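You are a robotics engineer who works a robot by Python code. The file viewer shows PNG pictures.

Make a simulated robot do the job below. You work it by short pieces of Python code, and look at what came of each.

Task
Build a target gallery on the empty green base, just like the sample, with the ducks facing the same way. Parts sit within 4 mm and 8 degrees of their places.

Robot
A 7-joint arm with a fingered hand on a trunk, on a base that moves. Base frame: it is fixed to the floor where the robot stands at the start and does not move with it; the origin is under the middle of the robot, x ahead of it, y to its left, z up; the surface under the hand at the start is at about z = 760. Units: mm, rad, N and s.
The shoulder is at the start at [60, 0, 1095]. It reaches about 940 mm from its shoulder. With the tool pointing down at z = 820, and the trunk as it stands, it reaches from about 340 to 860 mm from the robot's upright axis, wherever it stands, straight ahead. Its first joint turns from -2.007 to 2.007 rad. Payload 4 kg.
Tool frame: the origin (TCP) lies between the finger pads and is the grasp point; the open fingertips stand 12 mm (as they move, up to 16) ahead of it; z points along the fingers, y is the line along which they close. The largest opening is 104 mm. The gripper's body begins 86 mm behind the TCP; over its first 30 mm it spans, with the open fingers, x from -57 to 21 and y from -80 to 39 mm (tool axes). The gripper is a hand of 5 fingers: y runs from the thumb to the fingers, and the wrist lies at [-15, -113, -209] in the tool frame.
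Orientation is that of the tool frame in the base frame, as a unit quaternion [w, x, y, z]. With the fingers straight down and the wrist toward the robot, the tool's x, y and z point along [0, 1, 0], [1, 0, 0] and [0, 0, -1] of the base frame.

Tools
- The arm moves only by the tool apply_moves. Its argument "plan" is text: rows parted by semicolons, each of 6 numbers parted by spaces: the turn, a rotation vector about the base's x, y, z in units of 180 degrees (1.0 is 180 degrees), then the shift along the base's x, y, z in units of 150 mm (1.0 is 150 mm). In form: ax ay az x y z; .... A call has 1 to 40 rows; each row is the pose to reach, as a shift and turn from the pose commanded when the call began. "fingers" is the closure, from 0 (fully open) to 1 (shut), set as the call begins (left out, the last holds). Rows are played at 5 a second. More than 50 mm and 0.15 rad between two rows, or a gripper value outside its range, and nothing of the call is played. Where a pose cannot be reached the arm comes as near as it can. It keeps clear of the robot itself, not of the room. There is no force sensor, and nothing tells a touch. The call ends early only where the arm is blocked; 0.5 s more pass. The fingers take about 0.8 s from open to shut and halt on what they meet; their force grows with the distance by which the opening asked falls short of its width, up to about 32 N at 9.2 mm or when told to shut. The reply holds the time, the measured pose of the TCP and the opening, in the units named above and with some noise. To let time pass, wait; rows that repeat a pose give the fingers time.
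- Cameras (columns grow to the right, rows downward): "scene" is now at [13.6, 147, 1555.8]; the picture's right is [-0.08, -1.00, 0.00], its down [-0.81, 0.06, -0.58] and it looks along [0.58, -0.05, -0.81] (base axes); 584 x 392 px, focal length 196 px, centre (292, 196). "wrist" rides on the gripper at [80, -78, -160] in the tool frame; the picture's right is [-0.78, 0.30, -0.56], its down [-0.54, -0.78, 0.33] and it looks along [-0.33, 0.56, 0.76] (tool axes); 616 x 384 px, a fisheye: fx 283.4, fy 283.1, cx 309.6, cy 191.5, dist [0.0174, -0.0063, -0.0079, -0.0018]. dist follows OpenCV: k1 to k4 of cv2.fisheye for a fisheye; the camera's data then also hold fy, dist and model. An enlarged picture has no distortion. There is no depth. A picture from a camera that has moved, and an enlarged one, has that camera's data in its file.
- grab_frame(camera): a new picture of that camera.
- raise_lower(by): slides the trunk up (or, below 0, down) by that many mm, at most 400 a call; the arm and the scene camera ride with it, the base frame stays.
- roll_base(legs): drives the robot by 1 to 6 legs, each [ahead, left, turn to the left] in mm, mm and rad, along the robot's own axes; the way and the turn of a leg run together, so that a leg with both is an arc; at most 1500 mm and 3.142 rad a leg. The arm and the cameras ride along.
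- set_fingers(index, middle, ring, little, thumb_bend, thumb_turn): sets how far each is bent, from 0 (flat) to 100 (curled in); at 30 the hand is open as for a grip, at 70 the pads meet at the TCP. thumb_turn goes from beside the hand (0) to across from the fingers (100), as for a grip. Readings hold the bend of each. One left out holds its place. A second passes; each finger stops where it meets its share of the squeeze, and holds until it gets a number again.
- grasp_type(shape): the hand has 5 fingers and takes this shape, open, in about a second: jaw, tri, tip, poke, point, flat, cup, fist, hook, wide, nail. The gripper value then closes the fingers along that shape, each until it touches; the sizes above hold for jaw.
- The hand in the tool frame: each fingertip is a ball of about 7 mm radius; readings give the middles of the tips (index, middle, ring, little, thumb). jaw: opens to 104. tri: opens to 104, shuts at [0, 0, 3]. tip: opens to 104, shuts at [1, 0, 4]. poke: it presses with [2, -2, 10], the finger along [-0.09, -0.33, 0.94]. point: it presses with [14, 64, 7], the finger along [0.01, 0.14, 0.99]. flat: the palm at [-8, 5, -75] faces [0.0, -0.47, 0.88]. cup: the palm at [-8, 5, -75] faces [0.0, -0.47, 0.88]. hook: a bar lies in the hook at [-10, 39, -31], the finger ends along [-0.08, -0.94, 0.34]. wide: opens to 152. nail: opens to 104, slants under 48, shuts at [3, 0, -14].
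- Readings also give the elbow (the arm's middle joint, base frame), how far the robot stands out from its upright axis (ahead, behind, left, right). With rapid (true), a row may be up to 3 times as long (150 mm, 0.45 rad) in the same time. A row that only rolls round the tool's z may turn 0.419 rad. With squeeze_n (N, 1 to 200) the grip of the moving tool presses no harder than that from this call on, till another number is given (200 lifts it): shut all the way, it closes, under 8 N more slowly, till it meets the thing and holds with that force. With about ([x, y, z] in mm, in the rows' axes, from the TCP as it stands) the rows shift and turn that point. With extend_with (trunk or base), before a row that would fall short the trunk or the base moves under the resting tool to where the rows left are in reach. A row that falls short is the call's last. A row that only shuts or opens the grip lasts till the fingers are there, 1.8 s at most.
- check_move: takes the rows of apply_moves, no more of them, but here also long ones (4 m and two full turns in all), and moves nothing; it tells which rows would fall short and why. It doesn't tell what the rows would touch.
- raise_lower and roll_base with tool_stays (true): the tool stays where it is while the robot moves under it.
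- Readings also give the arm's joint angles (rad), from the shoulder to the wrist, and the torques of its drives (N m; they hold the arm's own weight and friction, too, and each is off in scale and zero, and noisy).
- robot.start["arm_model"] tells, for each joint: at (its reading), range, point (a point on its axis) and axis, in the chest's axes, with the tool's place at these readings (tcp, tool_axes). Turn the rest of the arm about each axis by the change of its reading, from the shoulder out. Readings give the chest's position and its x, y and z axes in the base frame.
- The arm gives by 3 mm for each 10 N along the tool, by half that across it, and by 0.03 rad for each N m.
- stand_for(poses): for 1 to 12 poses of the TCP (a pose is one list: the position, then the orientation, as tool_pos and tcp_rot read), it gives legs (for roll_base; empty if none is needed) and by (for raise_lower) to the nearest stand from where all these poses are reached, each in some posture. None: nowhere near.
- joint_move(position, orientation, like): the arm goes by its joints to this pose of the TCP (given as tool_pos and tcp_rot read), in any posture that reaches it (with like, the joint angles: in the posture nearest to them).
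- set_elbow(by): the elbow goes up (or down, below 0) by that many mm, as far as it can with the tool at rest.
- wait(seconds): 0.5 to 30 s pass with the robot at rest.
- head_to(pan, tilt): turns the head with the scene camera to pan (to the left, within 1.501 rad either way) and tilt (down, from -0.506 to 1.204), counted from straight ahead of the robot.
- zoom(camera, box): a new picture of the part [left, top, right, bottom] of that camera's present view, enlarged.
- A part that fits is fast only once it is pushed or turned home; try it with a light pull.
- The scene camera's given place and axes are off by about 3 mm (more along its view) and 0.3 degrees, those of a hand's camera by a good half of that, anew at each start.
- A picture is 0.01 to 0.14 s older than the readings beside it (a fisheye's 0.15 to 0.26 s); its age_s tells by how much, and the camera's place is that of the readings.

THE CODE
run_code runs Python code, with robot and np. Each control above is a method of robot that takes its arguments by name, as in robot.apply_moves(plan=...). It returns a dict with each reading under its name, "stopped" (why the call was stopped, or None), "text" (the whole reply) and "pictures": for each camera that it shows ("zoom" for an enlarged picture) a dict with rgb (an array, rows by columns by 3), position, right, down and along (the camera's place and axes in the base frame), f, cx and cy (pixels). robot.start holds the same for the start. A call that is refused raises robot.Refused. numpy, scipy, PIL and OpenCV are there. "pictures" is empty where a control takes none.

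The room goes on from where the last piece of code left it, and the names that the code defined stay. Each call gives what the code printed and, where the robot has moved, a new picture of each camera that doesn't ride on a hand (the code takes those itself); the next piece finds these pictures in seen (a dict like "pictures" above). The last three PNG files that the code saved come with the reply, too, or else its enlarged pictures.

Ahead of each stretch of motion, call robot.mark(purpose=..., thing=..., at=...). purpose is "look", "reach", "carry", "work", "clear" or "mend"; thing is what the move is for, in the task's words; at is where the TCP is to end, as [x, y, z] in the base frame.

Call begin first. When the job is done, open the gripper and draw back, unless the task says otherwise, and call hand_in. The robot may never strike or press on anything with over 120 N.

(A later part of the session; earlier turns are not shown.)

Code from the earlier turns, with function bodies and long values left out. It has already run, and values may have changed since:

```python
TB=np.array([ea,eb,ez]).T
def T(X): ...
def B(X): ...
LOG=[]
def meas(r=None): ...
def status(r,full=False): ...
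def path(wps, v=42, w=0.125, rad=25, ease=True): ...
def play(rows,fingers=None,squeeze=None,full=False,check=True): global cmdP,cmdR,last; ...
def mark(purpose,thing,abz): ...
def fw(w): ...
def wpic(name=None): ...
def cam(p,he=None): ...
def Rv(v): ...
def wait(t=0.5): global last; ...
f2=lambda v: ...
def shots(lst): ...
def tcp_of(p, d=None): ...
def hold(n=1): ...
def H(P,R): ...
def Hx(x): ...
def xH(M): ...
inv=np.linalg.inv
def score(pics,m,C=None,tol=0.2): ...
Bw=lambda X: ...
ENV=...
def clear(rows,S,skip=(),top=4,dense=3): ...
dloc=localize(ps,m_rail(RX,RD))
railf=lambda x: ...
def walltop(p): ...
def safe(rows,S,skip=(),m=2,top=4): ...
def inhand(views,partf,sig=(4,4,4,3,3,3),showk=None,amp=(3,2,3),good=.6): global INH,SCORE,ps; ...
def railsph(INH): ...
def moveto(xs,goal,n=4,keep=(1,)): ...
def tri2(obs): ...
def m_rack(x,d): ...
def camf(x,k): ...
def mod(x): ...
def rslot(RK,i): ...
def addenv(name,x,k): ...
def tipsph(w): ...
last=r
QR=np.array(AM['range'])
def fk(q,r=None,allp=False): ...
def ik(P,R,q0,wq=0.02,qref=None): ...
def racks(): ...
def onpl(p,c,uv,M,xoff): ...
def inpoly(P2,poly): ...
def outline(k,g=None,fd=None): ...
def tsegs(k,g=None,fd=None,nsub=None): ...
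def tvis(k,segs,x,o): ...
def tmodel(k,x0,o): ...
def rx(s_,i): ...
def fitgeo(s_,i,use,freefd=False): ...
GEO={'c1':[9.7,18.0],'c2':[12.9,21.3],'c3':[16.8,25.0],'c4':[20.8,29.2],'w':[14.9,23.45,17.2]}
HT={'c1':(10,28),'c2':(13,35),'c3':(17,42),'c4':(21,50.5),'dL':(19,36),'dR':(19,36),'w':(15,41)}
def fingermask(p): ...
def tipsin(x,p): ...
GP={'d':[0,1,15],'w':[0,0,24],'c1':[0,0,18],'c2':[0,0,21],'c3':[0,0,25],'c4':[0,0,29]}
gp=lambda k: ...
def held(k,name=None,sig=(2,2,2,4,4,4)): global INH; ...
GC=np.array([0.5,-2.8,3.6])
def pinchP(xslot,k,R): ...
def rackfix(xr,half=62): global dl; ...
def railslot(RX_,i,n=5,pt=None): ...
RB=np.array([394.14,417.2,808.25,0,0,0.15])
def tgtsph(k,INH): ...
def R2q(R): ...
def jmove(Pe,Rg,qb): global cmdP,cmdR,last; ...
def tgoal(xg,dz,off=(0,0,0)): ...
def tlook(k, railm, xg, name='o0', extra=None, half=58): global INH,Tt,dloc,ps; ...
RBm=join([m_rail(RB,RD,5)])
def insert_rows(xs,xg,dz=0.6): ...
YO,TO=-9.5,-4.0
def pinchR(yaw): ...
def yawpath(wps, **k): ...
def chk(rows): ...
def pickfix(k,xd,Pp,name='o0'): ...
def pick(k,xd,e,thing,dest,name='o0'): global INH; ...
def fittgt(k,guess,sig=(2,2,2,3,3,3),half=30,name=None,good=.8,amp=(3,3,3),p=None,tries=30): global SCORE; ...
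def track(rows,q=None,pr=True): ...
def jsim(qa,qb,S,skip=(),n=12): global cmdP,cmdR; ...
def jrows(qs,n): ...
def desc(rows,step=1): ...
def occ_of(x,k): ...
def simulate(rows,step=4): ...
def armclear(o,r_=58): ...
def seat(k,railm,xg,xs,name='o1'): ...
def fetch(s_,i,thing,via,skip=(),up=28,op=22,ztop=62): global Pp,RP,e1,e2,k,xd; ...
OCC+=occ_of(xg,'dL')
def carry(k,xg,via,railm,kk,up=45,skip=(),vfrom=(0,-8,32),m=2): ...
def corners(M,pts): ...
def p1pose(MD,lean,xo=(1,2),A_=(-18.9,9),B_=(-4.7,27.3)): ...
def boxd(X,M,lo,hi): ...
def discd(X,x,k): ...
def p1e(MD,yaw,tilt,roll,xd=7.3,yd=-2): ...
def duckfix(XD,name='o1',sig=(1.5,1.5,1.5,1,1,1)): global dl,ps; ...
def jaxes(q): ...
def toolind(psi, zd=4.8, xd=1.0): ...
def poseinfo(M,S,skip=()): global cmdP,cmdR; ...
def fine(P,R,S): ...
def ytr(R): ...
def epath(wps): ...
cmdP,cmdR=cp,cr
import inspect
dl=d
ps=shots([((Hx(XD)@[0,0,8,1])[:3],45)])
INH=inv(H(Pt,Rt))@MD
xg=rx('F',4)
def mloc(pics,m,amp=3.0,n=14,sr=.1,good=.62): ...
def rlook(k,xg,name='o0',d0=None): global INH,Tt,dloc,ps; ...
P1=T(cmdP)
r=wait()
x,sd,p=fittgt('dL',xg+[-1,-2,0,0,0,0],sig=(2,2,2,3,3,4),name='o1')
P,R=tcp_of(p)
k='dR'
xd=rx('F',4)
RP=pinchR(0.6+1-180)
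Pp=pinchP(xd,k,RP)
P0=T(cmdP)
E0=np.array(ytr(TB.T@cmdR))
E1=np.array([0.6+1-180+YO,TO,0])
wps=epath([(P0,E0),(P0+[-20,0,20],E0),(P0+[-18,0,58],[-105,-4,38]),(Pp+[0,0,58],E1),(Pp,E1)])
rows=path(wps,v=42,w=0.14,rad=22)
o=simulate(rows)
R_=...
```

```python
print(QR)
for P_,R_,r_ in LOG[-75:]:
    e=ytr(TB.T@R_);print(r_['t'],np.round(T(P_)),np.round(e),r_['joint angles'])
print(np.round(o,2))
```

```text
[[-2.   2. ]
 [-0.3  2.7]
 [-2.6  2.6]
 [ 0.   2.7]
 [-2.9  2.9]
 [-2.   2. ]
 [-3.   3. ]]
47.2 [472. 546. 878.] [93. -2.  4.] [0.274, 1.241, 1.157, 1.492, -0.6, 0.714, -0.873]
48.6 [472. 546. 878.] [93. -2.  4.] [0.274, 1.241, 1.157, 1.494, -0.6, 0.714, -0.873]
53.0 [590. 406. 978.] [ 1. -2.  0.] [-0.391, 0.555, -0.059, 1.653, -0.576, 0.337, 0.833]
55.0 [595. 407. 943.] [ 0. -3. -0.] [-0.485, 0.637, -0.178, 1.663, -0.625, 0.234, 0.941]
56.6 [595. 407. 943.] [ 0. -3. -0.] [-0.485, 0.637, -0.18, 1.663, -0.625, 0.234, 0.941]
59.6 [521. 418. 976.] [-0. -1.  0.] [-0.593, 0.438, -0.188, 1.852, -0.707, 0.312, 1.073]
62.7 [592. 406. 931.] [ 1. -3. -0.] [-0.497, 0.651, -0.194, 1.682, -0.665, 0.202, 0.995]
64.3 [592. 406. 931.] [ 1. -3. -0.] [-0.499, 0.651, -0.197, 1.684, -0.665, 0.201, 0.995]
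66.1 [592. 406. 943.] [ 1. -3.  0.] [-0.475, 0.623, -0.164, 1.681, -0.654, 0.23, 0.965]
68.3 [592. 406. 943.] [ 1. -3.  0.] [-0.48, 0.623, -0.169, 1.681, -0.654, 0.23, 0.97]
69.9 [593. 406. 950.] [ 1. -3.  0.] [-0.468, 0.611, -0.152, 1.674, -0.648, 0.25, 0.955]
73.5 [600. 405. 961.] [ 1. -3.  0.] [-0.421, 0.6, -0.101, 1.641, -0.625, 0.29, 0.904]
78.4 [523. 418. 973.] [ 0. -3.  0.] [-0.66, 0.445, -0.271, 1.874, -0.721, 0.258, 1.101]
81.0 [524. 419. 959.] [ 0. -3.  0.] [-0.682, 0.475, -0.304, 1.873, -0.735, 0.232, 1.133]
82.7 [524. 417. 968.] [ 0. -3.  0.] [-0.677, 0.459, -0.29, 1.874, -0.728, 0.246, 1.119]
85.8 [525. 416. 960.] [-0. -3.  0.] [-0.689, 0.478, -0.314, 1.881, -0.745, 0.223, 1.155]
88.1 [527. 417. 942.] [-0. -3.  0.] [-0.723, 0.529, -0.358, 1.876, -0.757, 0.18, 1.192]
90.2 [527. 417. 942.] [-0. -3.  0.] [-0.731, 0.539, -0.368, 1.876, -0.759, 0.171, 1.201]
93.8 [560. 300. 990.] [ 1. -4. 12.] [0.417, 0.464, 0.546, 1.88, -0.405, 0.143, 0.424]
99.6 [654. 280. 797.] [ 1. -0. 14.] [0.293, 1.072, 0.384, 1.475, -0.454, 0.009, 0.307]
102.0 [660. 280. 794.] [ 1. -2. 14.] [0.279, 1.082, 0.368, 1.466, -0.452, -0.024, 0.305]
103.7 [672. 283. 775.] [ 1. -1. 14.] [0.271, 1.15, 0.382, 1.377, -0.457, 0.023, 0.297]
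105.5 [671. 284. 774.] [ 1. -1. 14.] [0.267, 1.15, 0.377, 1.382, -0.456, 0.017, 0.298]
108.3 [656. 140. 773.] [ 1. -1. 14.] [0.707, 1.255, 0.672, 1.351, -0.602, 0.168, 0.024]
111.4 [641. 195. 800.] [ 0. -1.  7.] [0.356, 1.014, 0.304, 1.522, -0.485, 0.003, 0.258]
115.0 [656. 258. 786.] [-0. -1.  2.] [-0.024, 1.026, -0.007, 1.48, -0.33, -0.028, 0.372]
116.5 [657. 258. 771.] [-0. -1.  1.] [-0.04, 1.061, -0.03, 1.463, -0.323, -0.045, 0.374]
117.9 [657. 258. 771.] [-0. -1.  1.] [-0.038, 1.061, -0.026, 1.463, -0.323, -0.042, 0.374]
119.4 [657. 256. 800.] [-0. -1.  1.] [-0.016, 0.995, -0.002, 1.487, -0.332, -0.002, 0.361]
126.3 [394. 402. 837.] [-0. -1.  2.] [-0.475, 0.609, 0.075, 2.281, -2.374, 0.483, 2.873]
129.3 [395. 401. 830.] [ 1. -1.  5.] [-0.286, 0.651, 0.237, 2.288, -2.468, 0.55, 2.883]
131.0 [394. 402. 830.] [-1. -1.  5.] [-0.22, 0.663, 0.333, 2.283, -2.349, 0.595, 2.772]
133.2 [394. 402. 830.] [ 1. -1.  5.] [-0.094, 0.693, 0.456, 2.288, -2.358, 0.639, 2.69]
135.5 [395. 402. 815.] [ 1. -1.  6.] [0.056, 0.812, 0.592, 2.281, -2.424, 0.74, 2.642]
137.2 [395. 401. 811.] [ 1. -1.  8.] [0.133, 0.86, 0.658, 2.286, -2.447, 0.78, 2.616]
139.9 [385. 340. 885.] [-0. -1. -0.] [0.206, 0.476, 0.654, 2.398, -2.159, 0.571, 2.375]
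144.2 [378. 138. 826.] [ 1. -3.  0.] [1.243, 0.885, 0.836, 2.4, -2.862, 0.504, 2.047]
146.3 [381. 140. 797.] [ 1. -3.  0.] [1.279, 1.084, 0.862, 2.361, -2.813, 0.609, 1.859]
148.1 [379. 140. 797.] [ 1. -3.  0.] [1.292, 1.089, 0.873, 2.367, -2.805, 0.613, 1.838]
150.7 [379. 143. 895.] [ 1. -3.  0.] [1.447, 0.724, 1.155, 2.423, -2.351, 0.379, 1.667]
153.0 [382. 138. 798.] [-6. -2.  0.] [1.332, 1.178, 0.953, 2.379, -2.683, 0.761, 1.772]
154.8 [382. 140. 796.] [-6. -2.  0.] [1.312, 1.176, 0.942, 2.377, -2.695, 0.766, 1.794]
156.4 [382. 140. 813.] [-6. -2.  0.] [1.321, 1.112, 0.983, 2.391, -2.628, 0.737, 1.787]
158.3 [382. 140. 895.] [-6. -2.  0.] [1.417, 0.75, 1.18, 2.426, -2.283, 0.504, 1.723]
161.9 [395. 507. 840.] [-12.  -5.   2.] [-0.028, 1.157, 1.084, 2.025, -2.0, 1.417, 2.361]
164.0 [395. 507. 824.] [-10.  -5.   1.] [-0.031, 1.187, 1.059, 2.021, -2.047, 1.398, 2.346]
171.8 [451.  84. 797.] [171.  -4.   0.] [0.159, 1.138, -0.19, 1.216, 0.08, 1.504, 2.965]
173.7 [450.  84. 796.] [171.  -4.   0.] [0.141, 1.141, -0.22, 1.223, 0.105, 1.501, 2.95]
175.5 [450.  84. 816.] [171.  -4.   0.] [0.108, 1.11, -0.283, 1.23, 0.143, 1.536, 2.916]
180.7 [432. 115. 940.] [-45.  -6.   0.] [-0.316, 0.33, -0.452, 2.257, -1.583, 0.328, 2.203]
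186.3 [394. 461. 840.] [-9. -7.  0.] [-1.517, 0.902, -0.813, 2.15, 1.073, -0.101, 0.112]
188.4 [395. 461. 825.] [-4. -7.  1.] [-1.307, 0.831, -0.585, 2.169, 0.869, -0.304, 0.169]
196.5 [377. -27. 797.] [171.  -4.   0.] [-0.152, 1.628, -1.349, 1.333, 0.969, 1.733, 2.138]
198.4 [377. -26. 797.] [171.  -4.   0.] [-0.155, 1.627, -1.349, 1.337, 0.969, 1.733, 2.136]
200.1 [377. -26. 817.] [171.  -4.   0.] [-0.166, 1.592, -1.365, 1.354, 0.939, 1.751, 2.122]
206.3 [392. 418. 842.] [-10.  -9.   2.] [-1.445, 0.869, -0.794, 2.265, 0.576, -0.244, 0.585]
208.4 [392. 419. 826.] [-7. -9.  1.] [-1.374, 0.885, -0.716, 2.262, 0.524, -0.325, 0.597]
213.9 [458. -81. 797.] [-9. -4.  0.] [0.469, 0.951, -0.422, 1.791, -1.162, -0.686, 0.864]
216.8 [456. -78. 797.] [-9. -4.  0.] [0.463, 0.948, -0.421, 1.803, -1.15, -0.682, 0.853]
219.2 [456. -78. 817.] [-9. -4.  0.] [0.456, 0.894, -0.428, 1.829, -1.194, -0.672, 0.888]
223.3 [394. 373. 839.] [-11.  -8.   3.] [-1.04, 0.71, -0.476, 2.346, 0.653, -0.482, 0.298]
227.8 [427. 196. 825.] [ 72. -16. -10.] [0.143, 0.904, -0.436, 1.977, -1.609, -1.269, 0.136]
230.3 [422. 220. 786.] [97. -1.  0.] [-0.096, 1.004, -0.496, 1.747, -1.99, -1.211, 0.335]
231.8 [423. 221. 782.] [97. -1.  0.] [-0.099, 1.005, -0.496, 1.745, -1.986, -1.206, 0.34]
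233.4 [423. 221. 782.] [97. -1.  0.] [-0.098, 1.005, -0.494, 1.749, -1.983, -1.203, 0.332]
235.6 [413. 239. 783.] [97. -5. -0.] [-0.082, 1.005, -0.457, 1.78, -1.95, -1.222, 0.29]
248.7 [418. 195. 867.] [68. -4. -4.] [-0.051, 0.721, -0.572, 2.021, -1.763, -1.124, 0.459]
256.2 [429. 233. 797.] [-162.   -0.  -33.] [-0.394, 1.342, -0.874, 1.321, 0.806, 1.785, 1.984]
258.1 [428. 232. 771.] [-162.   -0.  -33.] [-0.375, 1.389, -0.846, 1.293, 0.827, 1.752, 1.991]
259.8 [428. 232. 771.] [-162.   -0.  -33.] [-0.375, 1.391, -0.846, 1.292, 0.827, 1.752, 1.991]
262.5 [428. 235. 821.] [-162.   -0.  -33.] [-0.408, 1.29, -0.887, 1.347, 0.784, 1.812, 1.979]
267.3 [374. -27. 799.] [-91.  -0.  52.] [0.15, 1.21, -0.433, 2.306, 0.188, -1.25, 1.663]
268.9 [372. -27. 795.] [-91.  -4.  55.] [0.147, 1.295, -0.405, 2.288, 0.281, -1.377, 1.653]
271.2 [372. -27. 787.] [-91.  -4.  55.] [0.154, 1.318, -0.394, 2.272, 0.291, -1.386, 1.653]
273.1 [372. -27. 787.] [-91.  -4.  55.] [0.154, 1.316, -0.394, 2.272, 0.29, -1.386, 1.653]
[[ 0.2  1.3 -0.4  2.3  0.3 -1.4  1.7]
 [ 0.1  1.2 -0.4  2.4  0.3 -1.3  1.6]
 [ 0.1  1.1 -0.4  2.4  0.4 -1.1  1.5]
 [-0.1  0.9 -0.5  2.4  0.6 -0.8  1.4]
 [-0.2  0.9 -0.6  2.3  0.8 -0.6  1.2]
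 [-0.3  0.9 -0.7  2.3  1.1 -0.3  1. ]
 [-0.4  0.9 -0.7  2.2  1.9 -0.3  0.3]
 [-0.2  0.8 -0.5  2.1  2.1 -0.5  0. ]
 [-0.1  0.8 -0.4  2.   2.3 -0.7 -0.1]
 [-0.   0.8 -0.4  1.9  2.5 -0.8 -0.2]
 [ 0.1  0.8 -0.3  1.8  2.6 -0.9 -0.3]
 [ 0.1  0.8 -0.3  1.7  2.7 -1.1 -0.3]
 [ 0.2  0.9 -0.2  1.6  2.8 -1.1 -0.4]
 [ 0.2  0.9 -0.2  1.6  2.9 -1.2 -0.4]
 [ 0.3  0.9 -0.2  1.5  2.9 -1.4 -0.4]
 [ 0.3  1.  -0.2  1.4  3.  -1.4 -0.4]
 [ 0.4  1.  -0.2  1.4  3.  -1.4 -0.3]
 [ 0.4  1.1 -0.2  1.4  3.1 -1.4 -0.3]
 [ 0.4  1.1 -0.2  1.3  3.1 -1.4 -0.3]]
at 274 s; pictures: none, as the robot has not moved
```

```python
import io,contextlib
def quiet(f,*a,**k):
    with contextlib.redirect_stdout(io.StringIO()): return f(*a,**k)
res=[]
for yw in (-91,-100,-110):
  for tl in (-4,-12,4):
    for rl in (30,15,0):
        wps=epath([(P0,E0),(P0+[-20,0,20],E0),(P0+[-14,0,58],[yw,tl,rl]),(Pp+[0,0,58],E1),(Pp,E1)])
        rows=path(wps,v=42,w=0.14,rad=22);o=np.array(track(rows,pr=False))
        mg=np.minimum(o-QR[:,0],QR[:,1]-o).min();dq=np.abs(np.diff(o,axis=0)).max()
        res.append((yw,tl,rl,len(rows),round(mg,2),round(dq,2),np.round(o[-1],2).tolist()))
for r_ in res: print(r_)
```

```text
(-91, -4, 30, 21, np.float64(0.25), np.float64(0.27), [-0.12, 1.48, -1.16, 1.34, 0.78, 1.61, 2.22])
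(-91, -4, 15, 22, np.float64(0.26), np.float64(0.25), [-0.1, 1.44, -1.1, 1.34, 0.73, 1.58, 2.26])
(-91, -4, 0, 23, np.float64(0.27), np.float64(0.25), [-0.09, 1.43, -1.08, 1.34, 0.71, 1.57, 2.27])
(-91, -12, 30, 21, np.float64(0.25), np.float64(0.5), [-0.16, 1.6, -1.32, 1.34, 0.94, 1.71, 2.14])
(-91, -12, 15, 22, np.float64(0.26), np.float64(0.27), [-0.15, 1.55, -1.25, 1.34, 0.87, 1.66, 2.17])
(-91, -12, 0, 24, np.float64(0.27), np.float64(0.25), [-0.14, 1.53, -1.22, 1.34, 0.84, 1.64, 2.19])
(-91, 4, 30, 21, np.float64(0.26), np.float64(0.27), [-0.06, 1.37, -0.99, 1.34, 0.63, 1.53, 2.32])
(-91, 4, 15, 22, np.float64(0.26), np.float64(0.26), [-0.03, 1.33, -0.93, 1.34, 0.57, 1.5, 2.36])
(-91, 4, 0, 24, np.float64(0.27), np.float64(0.25), [-0.03, 1.33, -0.92, 1.34, 0.56, 1.5, 2.36])
(-100, -4, 30, 20, np.float64(0.26), np.float64(0.32), [-0.14, 1.53, -1.22, 1.34, 0.85, 1.65, 2.19])
(-100, -4, 15, 21, np.float64(0.27), np.float64(0.27), [-0.12, 1.48, -1.15, 1.34, 0.78, 1.6, 2.23])
(-100, -4, 0, 23, np.float64(0.27), np.float64(0.26), [-0.11, 1.46, -1.13, 1.34, 0.76, 1.59, 2.24])
(-100, -12, 30, 20, np.float64(-0.24), np.float64(0.65), [0.35, 1.09, -0.24, 1.34, 3.1, -1.39, -0.37])
(-100, -12, 15, 21, np.float64(0.27), np.float64(0.36), [-0.16, 1.59, -1.3, 1.34, 0.92, 1.69, 2.15])
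(-100, -12, 0, 23, np.float64(0.27), np.float64(0.31), [-0.15, 1.56, -1.27, 1.34, 0.89, 1.67, 2.17])
(-100, 4, 30, 20, np.float64(0.26), np.float64(0.29), [-0.09, 1.42, -1.06, 1.34, 0.69, 1.56, 2.28])
(-100, 4, 15, 21, np.float64(0.26), np.float64(0.28), [-0.06, 1.37, -0.99, 1.34, 0.63, 1.53, 2.32])
(-100, 4, 0, 23, np.float64(0.27), np.float64(0.26), [-0.06, 1.37, -0.99, 1.34, 0.62, 1.53, 2.32])
(-110, -4, 30, 19, np.float64(0.27), np.float64(0.57), [-0.16, 1.59, -1.3, 1.34, 0.92, 1.69, 2.15])
(-110, -4, 15, 20, np.float64(0.27), np.float64(0.36), [-0.14, 1.52, -1.21, 1.34, 0.83, 1.64, 2.2])
(-110, -4, 0, 22, np.float64(0.27), np.float64(0.31), [-0.13, 1.51, -1.19, 1.34, 0.82, 1.63, 2.21])
(-110, -12, 30, 20, np.float64(-0.18), np.float64(0.43), [0.39, 1.09, -0.17, 1.34, 3.04, -1.39, -0.33])
(-110, -12, 15, 21, np.float64(0.24), np.float64(0.57), [-0.17, 1.63, -1.35, 1.34, 0.97, 1.73, 2.12])
(-110, -12, 0, 22, np.float64(0.26), np.float64(0.4), [-0.16, 1.6, -1.32, 1.34, 0.94, 1.7, 2.14])
(-110, 4, 30, 19, np.float64(0.26), np.float64(0.29), [-0.12, 1.48, -1.15, 1.34, 0.78, 1.6, 2.23])
(-110, 4, 15, 20, np.float64(0.27), np.float64(0.29), [-0.09, 1.41, -1.06, 1.34, 0.69, 1.56, 2.28])
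(-110, 4, 0, 22, np.float64(0.27), np.float64(0.27), [-0.09, 1.41, -1.06, 1.34, 0.69, 1.56, 2.28])
at 274 s; pictures: none, as the robot has not moved
```

```python
wps=epath([(P0,E0),(P0+[-20,0,20],E0),(P0+[-14,0,58],[-91,2,26]),(Pp+[0,0,58],E1),(Pp,E1)])
rows=path(wps,v=42,w=0.14,rad=22)
clear(rows[1:],tipsph(26),top=5);o=simulate(rows);assert armclear(o)>25
mark('mend','fallen duck',Pp)
r=play(rows);r=wait();status(r,True)
def rackfix(xr,half=62):
    global dl,ps
    ps=shots([(xr[:3]+[0,15*np.sign((TB.T@cmdR)[1,0]),0],half)]);fingermask(ps[0]);dl=mloc(ps,racks(),n=8,good=.5);return tcp_of(ps[0],dl)
e1,e2=pickfix(k,xd,Pp)
```

```text
clearance [('F4', (1.2, 0.0, [0, -20, 3])), ('rackF', (6.5, 0.0, [0, -20, 3])), ('F5', (11.2, 0.0, [1, 29, -5])), ('F3', (17.7, 0.0, [0, -26, -10])), ('table', (19.8, 0.0, [-42, 6, -42]))]
   min [-0.51, 0.81, -1.11, 1.34, 0.04, -1.42, 1.41] max [0.16, 1.39, -0.41, 2.4, 0.65, 1.58, 2.31] end [-0.07, 1.39, -1.01, 1.34, 0.65, 1.54, 2.31]
   arm clearance (118, 'sill') joint margin [1.44, 1.12, 1.45, 0.26, 2.22, 0.43, 0.7]
t 278.3 pos [376.6 -28.4 797.3] off [-0.7 -1.3  0.2] rot off [-0.06, 0.08, -0.22] w 27.3 stopped None
t 278.8 pos [376.7 -28.2 797.5] off [-0.6 -1.1  0.4] rot off [-0.13, -0.01, -0.06] w 27.3 stopped None
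 tips [[0.0, 21.0, 3.8], [-9.9, -4.7, -48.3], [-25.3, -7.0, -55.2], [-36.5, -7.9, -62.0], [0.0, -21.7, 3.3]] bend [58.0, 93.0, 95.0, 96.0, 59.0, 100.0] 
 q [-0.066, 1.382, -1.021, 1.344, 0.646, 1.539, 2.3] tq [0.13, -20.37, -6.97, -1.49, -0.73, 0.61, 0.03] elbow [ 373.5  248.7 1159.7]
 loc score 0.44 try 0 fit n,med mm: [(264, 0.16)]
 loc corr [0.6, 0.93, 1.57, 0.0, 0.08, 0.04] true tcp [378.8 -28.7 797.9] true-cmd [ 1.6 -1.6  0.8] rot [-0.04, 0.16, -0.0]
 score 0.86 try 0 err rack [1.55, -1.59, 0.79] err part [0.92, -0.36, -0.61] yaw [-174.54]
at 279 s; pictures: scene, o0.png
```

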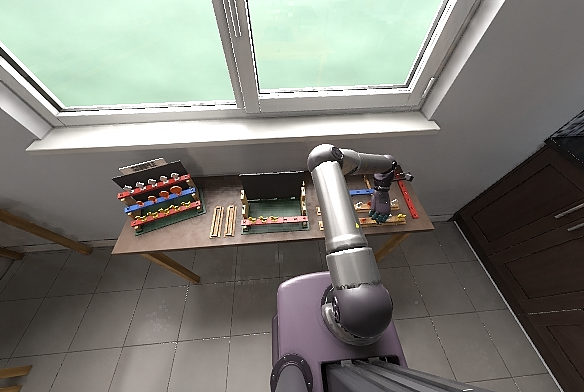

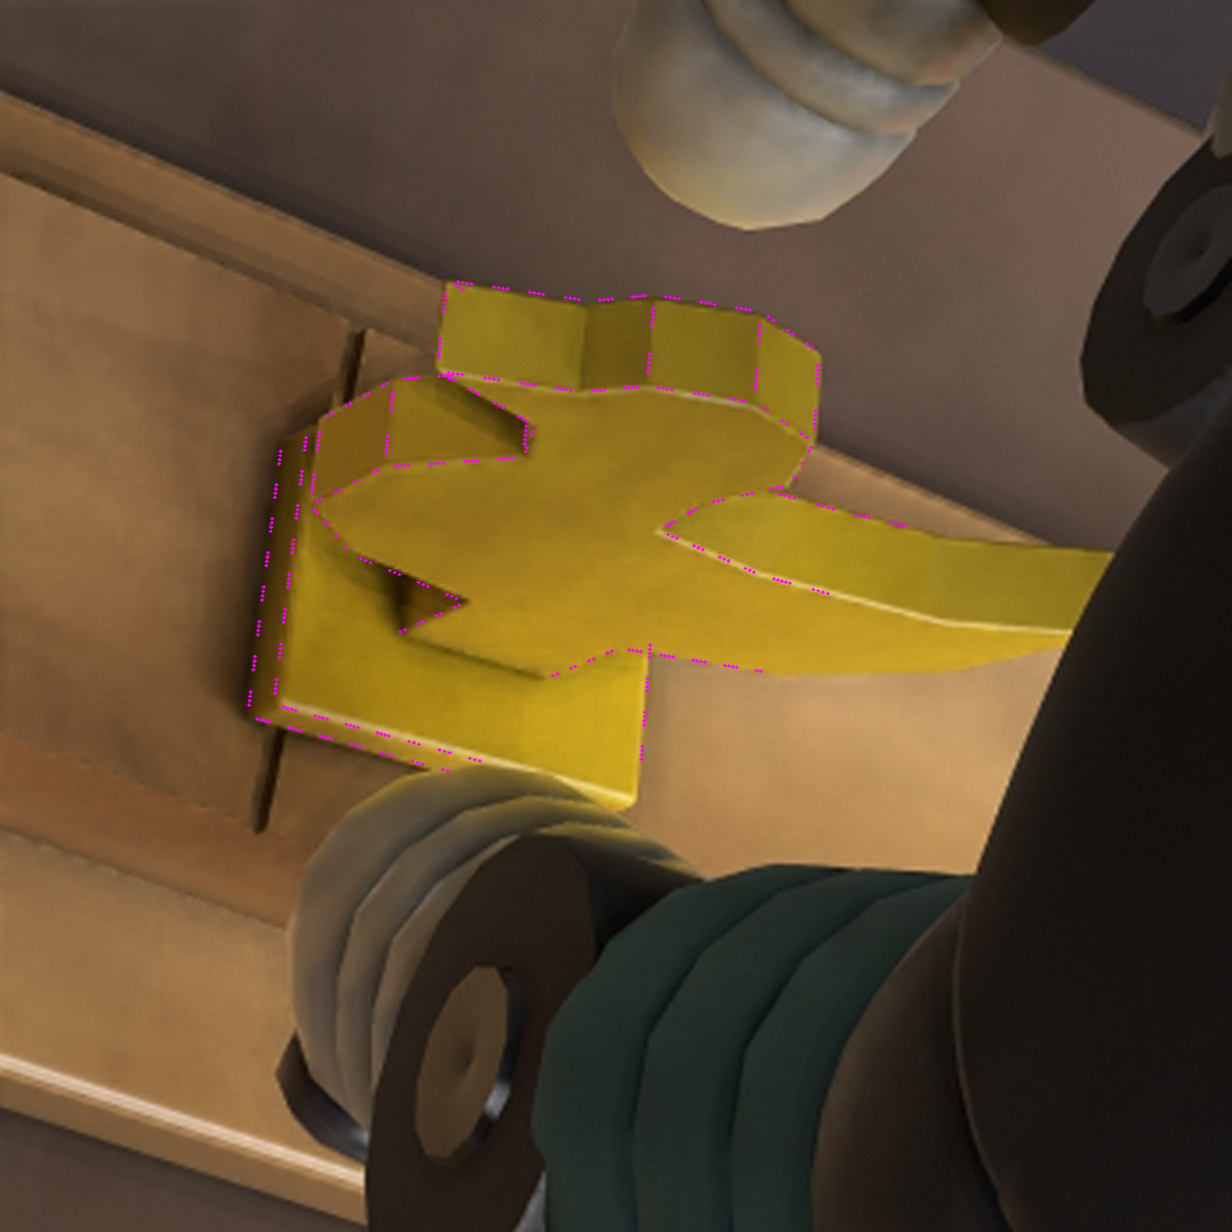

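```python
def pick(k,xd,e,thing,dest,name='o0',sq=9,purpose='carry'):
    global INH
    P1=T(cmdP)-e;R_=cmdR
    play([(B(P1),R_)]*4,fingers=1,squeeze=sq)
    P,R=meas();W=wpic();P,R=tcp_of(W)
    # nominal place in the pinch
    INH=inv(H(P,R))@H(P+R@GC-Rv(xd[3:])@gp(k),Rv(xd[3:]))
    print(' tips',last['fingertips'][0],last['fingertips'][4])
    mark(purpose,thing,dest)
    play([(B(P1+[0,0,z]),R_) for z in (1,3,6,10,15,20)])
    x,p=held(k,name,sig=(2,2,2,5,5,6));s=score([p],tmodel(k,x,cam(p)[1])(x));print(' score',round(s,2),last['fingertips'][0],last['fingertips'][4]);return x,s
xg=railslot(RB,3);print(xg)
x,s=pick(k,xd,np.array([1.2,-0.9,0.0]),'duck',xg[:3]+[0,0,19])
```

```text
[394.3 372.1 808.2   0.    0.    0.2]
t 280.2 pos [375.9 -28.  797.2] off [-0.2 -1.8  0.1] rot off [-0.13, -0.01, -0.06] w 0.0 stopped None
 tips [1.2, 4.9, 4.4] [0.2, -9.7, 2.0]
t 281.8 pos [376.9 -26.3 818.3] off [ 0.8 -0.1  1.2] rot off [-0.13, -0.01, -0.06] w 0.0 stopped None
 score 0.84 try 17 held [379.07, -27.98, 800.5, -3.71, 1.63, -170.41] chg [0.13, -2.24, 1.63, -3.71, 1.42, 9.13] tips [[5.4, -1.0, 13.3], [-8.0, 0.4, 13.2]]
 score 0.84 [2.5, 1.7, 3.8] [-0.2, -11.5, 3.5]
at 282 s; pictures: scene, o0.png
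```

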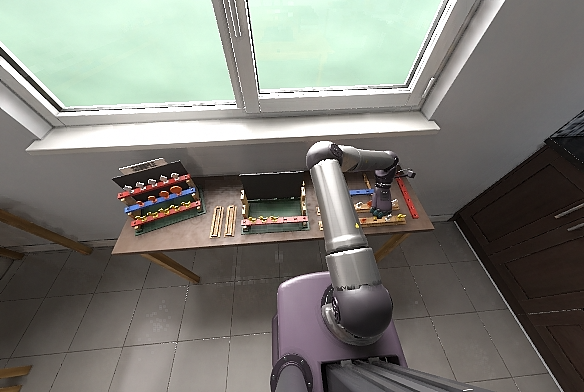

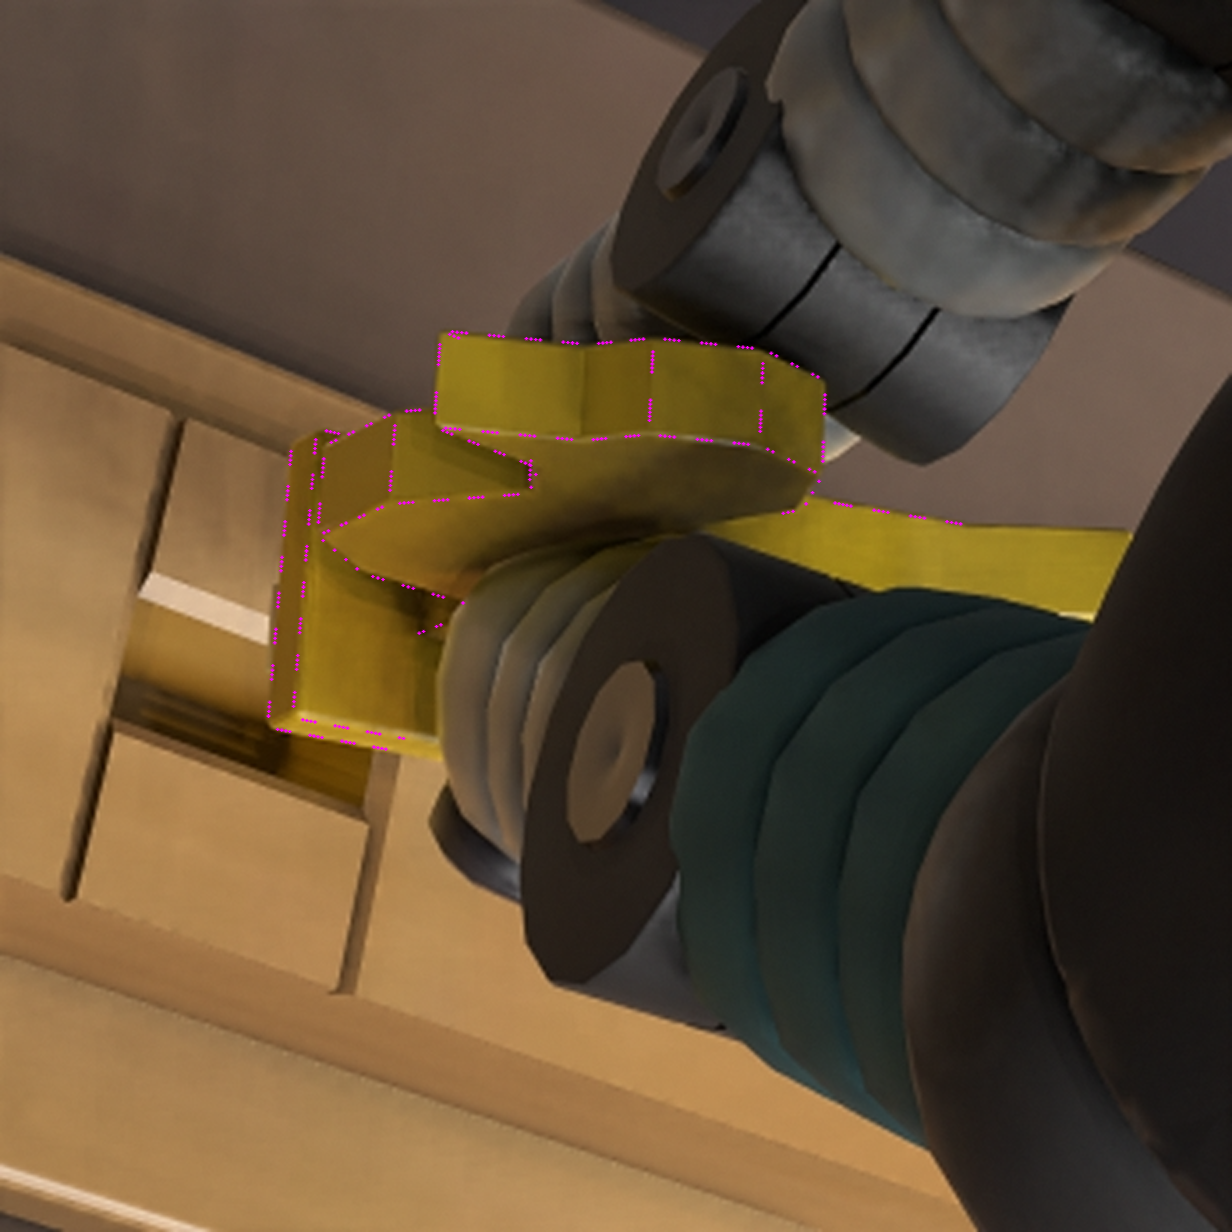

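```python
del ENV['F4']
Pg,Rg=tgoal(xg,14.5);Eg=np.array(ytr(TB.T@Rg));print(Pg,Eg)
P0=T(cmdP);E0=np.array(ytr(TB.T@cmdR));E0[0]-=360*(E0[0]>90)
S=np.vstack([tipsph(4),tgtsph(k,INH)])
for vb,vz,vy in ((130,885,-100),(60,880,-100),(200,890,-100)):
    wps=epath([(P0,E0),(P0+[0,0,40],E0+[8,0,0]),([395,vb,vz],[vy,-4,0]),([392,335,885],Eg-[8,0,0]),(Pg+[0,-5,25],Eg),(Pg,Eg)])
    rows=path(wps,v=42,w=0.14,rad=30)
    clear(rows,S,top=5);o=simulate(rows);print(len(rows),armclear(o),np.abs(np.diff(o,axis=0)).max())
```

```text
[397.2 369.3 839.7] [-17.4  -1.4   0.5]
 clearance [('railB', (2.4, 23.7, [2, -4, 21])), ('D2', (6.1, 23.7, [12, -7, -5])), ('rackF', (14.8, 0.0, [2, -4, 21])), ('F5', (19.6, 0.0, [12, -7, -5])), ('sideR', (22.8, 18.3, [2, -4, 21]))]
   min [-1.4, 0.71, -1.09, 1.39, -0.16, -0.1, 1.22] max [-0.11, 1.31, -0.85, 2.3, 0.59, 1.55, 2.24] end [-1.34, 0.85, -0.85, 2.26, -0.13, -0.1, 1.25]
   arm clearance (121, 'sill') joint margin [0.56, 1.02, 1.47, 0.35, 2.27, 0.46, 0.76]
24 121 0.08379829316229975
 clearance [('railB', (2.4, 23.7, [2, -4, 21])), ('D2', (6.1, 23.7, [12, -7, -5])), ('rackF', (14.8, 0.0, [2, -4, 21])), ('F5', (19.6, 0.0, [12, -7, -5])), ('sideR', (22.7, 19.0, [2, -4, 21]))]
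   min [-1.4, 0.71, -1.09, 1.39, -0.12, -0.1, 1.18] max [-0.11, 1.31, -0.85, 2.31, 0.59, 1.55, 2.24] end [-1.34, 0.84, -0.85, 2.26, -0.09, -0.1, 1.2]
   arm clearance (121, 'sill') joint margin [0.56, 1.03, 1.48, 0.35, 2.27, 0.46, 0.76]
24 121 0.1046922994170818
 clearance [('railB', (2.4, 23.7, [2, -4, 21])), ('D2', (6.1, 23.7, [12, -7, -5])), ('rackF', (14.8, 0.0, [2, -4, 21])), ('F5', (19.6, 0.0, [12, -7, -5])), ('F2', (22.6, 5.3, [2, -4, 21]))]
   min [-1.41, 0.71, -1.09, 1.39, -0.2, -0.1, 1.26] max [-0.11, 1.31, -0.86, 2.3, 0.59, 1.55, 2.24] end [-1.34, 0.85, -0.86, 2.26, -0.17, -0.1, 1.28]
   arm clearance (116, 'wall') joint margin [0.55, 1.02, 1.48, 0.36, 2.27, 0.46, 0.76]
24 116 0.10053374019278755
at 282 s; pictures: none, as the robot has not moved
```

```python
Eg2=Eg+[2.5,0,0]
wps=epath([(P0,E0),(P0+[0,0,40],E0+[8,0,0]),([395,130,885],[-100,-4,0]),([392,335,885],Eg2-[8,0,0]),(Pg+[0,-5,25],Eg2),(Pg,Eg2)])
rows=path(wps,v=42,w=0.14,rad=30);safe(rows,S)
r=play(rows);r=wait();status(r,True)
xs=tlook(k,RBm,xg)
```

```text
clearance [('railB', (2.4, 24.7, [2, -4, 21])), ('D2', (6.2, 24.7, [12, -7, -5])), ('rackF', (14.6, 0.0, [2, -4, 21])), ('F5', (19.5, 0.0, [12, -7, -5]))]
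t 287.2 pos [396.3 368.3 840.2] off [-0.8 -1.   0.5] rot off [0.0, 0.08, 0.02] w 0.0 stopped None
t 287.7 pos [396.2 368.1 840.3] off [-1.  -1.2  0.6] rot off [0.0, 0.08, 0.02] w 0.0 stopped None
 tips [[3.2, 4.5, 3.8], [-9.0, -2.0, -59.0], [-25.3, -3.8, -66.6], [-36.9, -5.3, -70.5], [0.7, -10.1, 2.9]] bend [68.0, 100.0, 100.0, 100.0, 69.0, 100.0] 
 q [-1.307, 0.831, -0.836, 2.272, -0.113, -0.15, 1.166] tq [0.06, -13.27, -4.6, -1.74, 0.12, -0.34, 0.03] elbow [  98.1  475.7 1332.8]
 score 0.87 try 16 held [393.85, 371.41, 824.05, -0.03, 1.69, -5.09] chg [1.24, 0.1, 0.25, 0.1, 1.66, -7.76] tips [[6.7, -0.2, 13.3], [-8.1, -0.2, 13.4]]
 fit n,med mm: [(194, 0.03)]
 loc corr [-0.79, -0.83, -0.95, -0.0, -0.05, 0.08] true tcp [394.9 367.8 839.8] true-cmd [-2.3 -1.5  0.1] rot [-0.13, -0.03, 0.1]
 depth fix 0.7 rel to slot [-1.0, -1.86, 14.26, -0.03, 1.64, -5.16] tab tip [-1.22, -1.86, 6.27]
at 288 s; pictures: scene, o0.png
```

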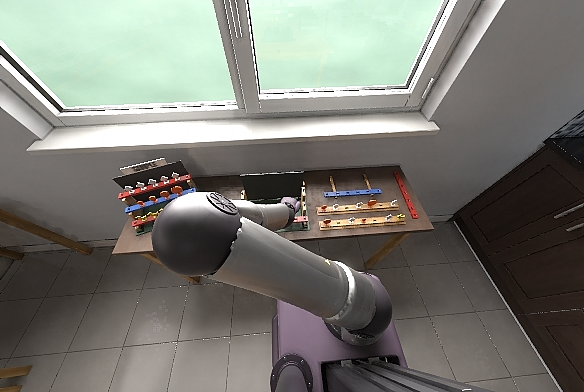

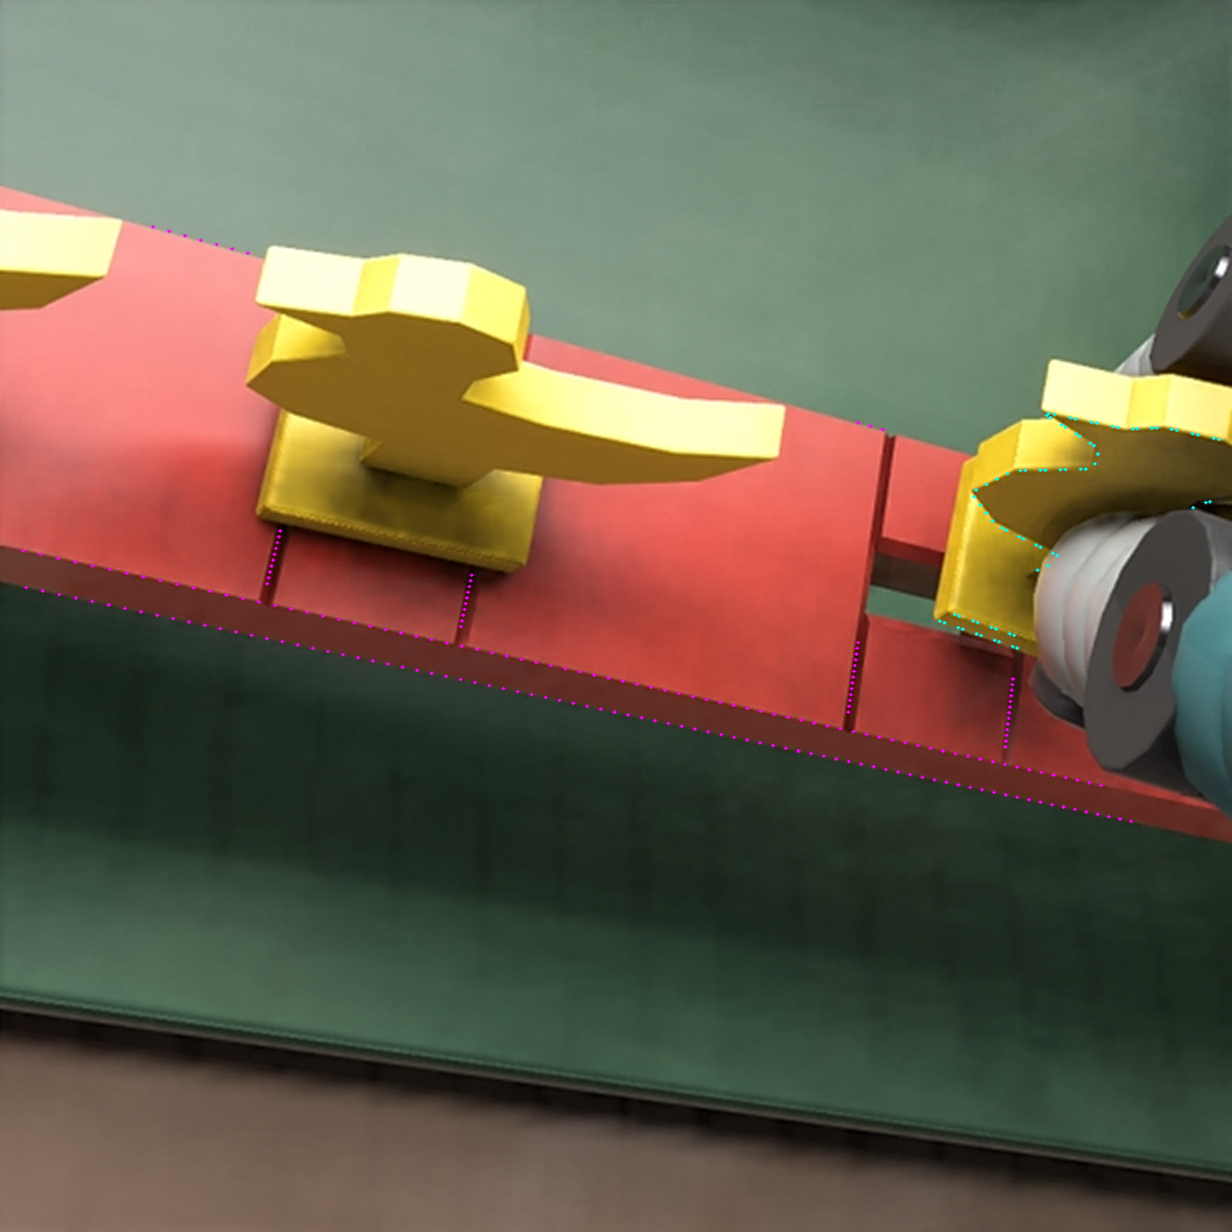

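```python
xs2=xs.copy();xs2[1]+=0.4;xs2[5]+=1
ok,xs=seat(k,RBm,xg,xs2);status(last,True)
```

```text
t 289.4 pos [397.5 370.6 827.7] off [-0.2 -0.4  1.9] rot off [-0.17, -0.08, -0.25] w 0.0 stopped None
 score 0.94 try 0 held [394.66, 371.73, 810.68, -0.53, 2.41, 0.07] chg [-0.89, -0.05, 0.7, -0.55, 2.43, 1.14] tips [[6.8, -0.1, 13.4], [-8.0, 0.2, 12.9]]
 fit n,med mm: [(169, 0.02)]
 loc corr [-0.57, 0.89, 0.19, 0.0, -0.04, 0.04] true tcp [396.2 370.3 827.5] true-cmd [-1.5 -0.7  1.8] rot [-0.12, -0.1, -0.09]
 depth fix 0.8 rel to slot [0.1, 0.15, 1.95, -0.53, 2.37, -0.04] tab tip [-0.23, 0.07, -6.04]
 seated
t 289.9 pos [397.5 370.7 827.7] off [-0.2 -0.3  1.9] rot off [-0.17, -0.08, -0.25] w 0.0 stopped None
 tips [[3.2, 4.5, 3.8], [-9.0, -2.0, -59.0], [-25.3, -3.8, -66.6], [-36.9, -5.3, -70.5], [0.7, -10.1, 2.9]] bend [68.0, 100.0, 100.0, 100.0, 69.0, 100.0] 
 q [-1.299, 0.895, -0.82, 2.285, -0.108, -0.271, 1.15] tq [0.52, -12.58, -4.39, -1.67, 0.22, -0.27, 0.05] elbow [ 100.7  490.4 1314.3]
at 290 s; pictures: scene, o1.png
```

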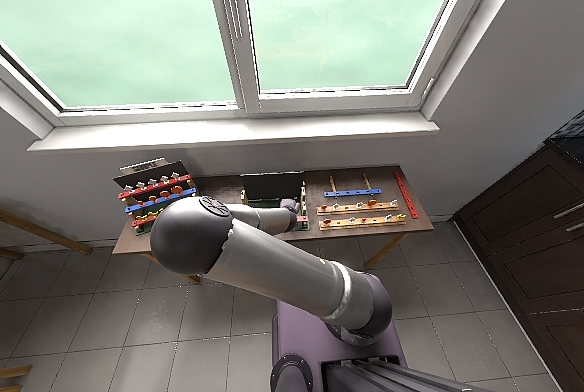

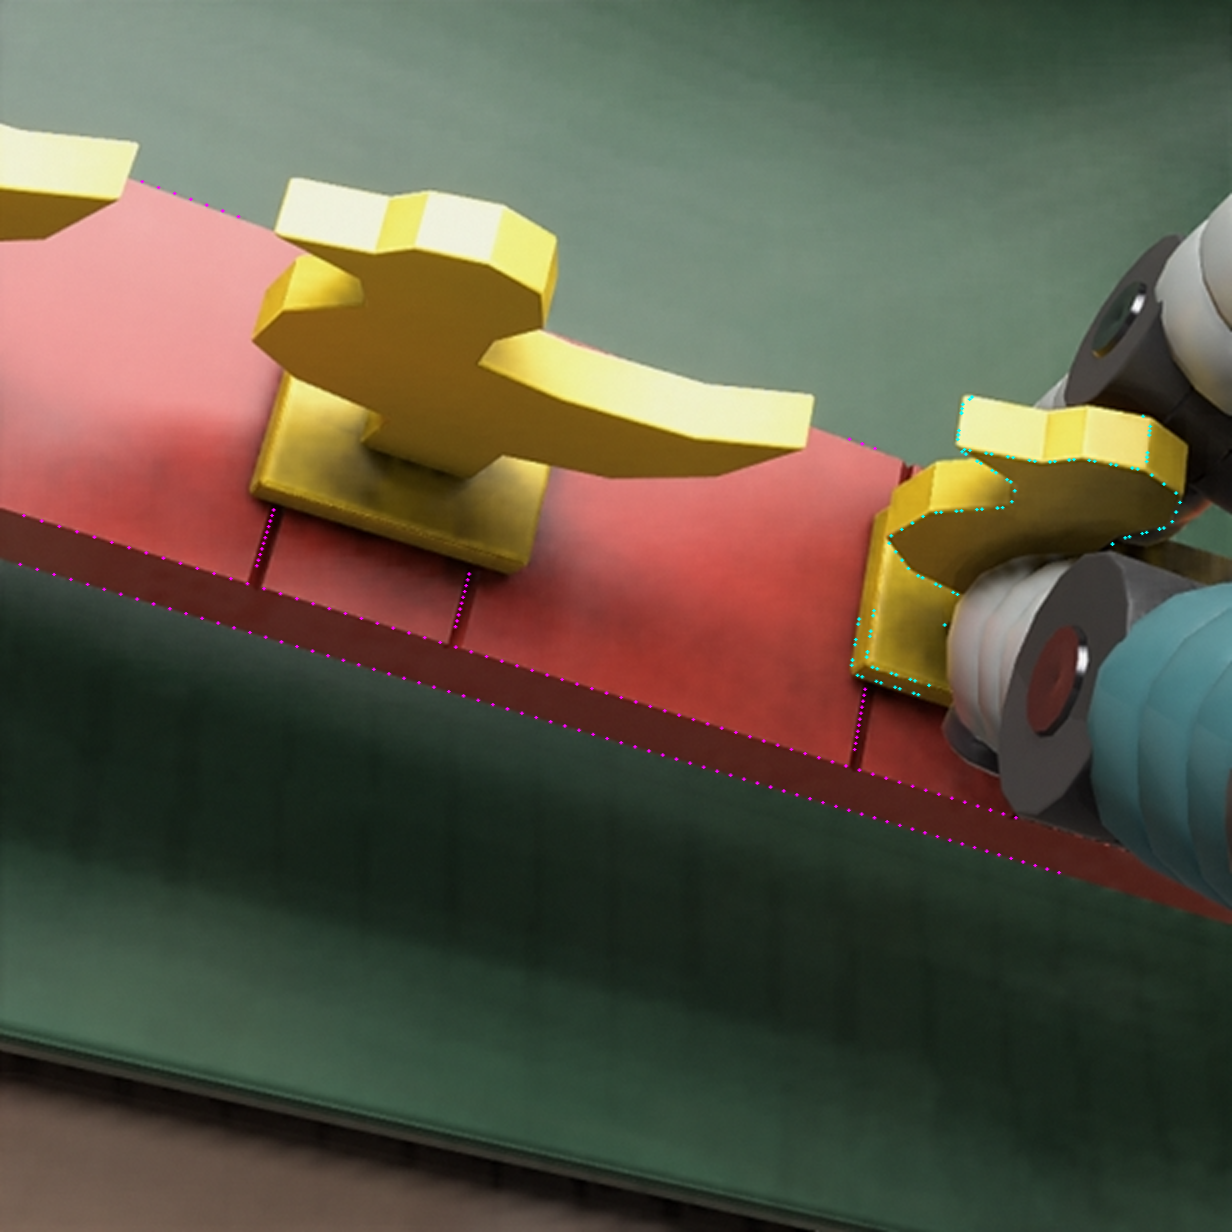

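```python
addenv('D3',xg,'dL');OCC+=occ_of(xg,'dL')
fetch('F',6,'duck',[[395,300,885],[385,-100,868]],skip=('D3',),up=32)
status(last,True)
```

```text
clearance [('railB', (6.6, 1.7, [0, -18, 3])), ('rackF', (7.3, 17.7, [0, -18, 3])), ('D2', (19.2, 2.0, [0, -18, 3])), ('pinR2', (21.2, 5.0, [0, 23, 0]))]
   min [-1.31, 0.63, -0.96, 1.8, -1.24, -1.12, 0.93] max [0.37, 1.16, -0.81, 2.46, -0.11, -0.23, 1.15] end [0.37, 1.16, -0.85, 1.8, -1.11, -1.11, 0.95]
   arm clearance (182, 'F5') joint margin [0.65, 0.95, 1.61, 0.2, 1.62, 0.89, 1.85]
t 294.9 pos [ 383.2 -137.5  796.3] off [-0.1 -0.7 -0.8] rot off [-0.0, 0.15, -0.21] w 24.8 stopped None
t 295.4 pos [ 383.2 -137.4  796.5] off [-0.  -0.5 -0.6] rot off [-0.0, 0.15, -0.21] w 24.8 stopped None
 loc score 0.46 try 4 fit n,med mm: [(383, 0.15)]
 loc corr [0.8, 0.67, 0.29, 0.0, -0.14, -0.01] true tcp [ 382.4 -136.4  796.7] true-cmd [-0.8  0.4 -0.4] rot [-0.11, 0.04, -0.16]
 score 0.92 try 0 err rack [-0.84, 0.43, -0.38] err part [-0.54, -0.18, -1.98] yaw [0.95]
t 295.4 pos [ 383.2 -137.4  796.5] off [-0.  -0.5 -0.6] rot off [-0.0, 0.15, -0.21] w 24.8 stopped None
 tips [[0.3, 18.6, 3.9], [-8.8, -2.9, -47.1], [-24.7, -6.4, -56.1], [-35.7, -8.6, -62.0], [-0.1, -18.9, 2.7]] bend [61.0, 93.0, 95.0, 96.0, 61.0, 100.0] 
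 q [0.353, 1.166, -0.867, 1.812, -1.1, -1.121, 0.949] tq [0.04, -18.76, -5.7, -2.26, 0.68, -0.52, 0.05] elbow [ 334.2  116.5 1232. ]
at 295 s; pictures: scene, o0.png
```

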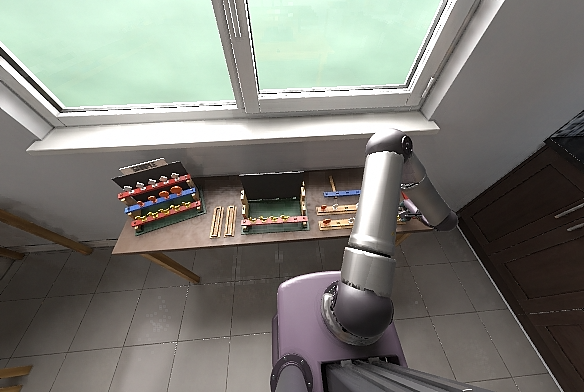

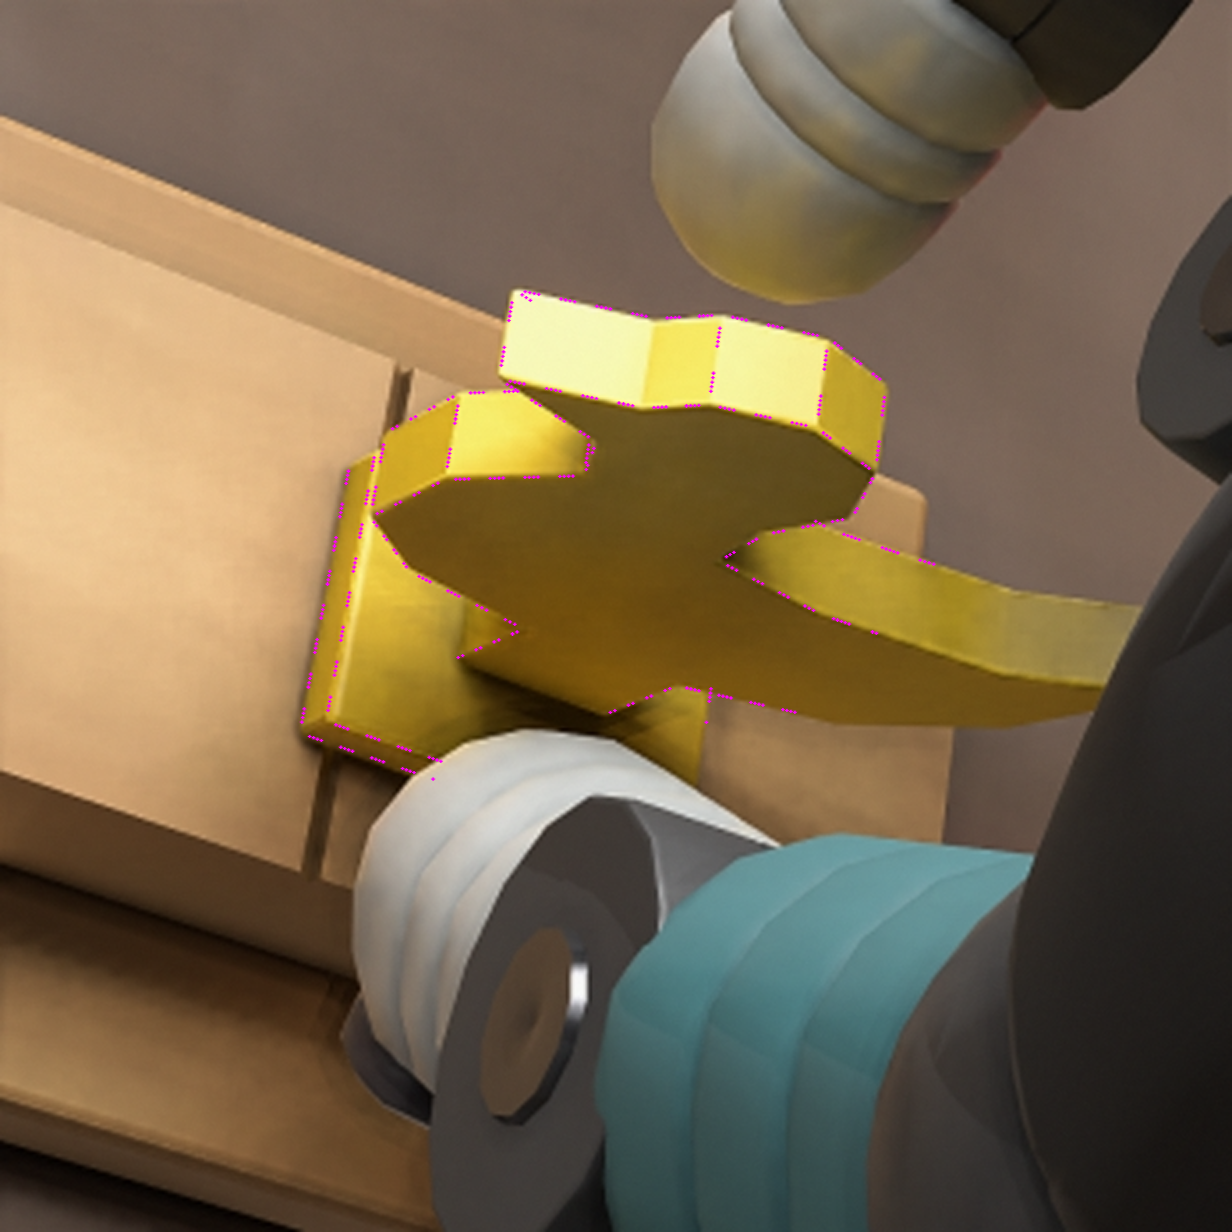

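```python
xg=railslot(RB,4);print(xg)
x,s=pick(k,xd,np.array([-0.7,0.1,-1.0]),'duck',xg[:3]+[0,0,19])
```

```text
[394.4 327.  808.2   0.    0.    0.2]
t 296.8 pos [ 383.  -137.8  797.6] off [-1.  -0.8 -0.5] rot off [-0.0, 0.15, -0.21] w 0.1 stopped None
 tips [1.0, 9.0, 4.6] [0.3, -7.2, 4.5]
t 298.6 pos [ 384.3 -137.8  818.1] off [ 0.3 -0.9  0. ] rot off [0.07, 0.24, -0.15] w 1.5 stopped None
 score 0.38 try 11 held [383.45, -138.58, 798.79, 0.57, -8.72, 6.05] chg [0.95, -0.41, 0.54, 0.65, -8.71, 5.45] tips [[12.0, 0.4, 12.9], [-1.5, 2.2, 16.0]]
 score 0.37 [2.2, 7.8, 4.2] [0.3, -5.9, 2.3]
at 299 s; pictures: scene, o0.png
```

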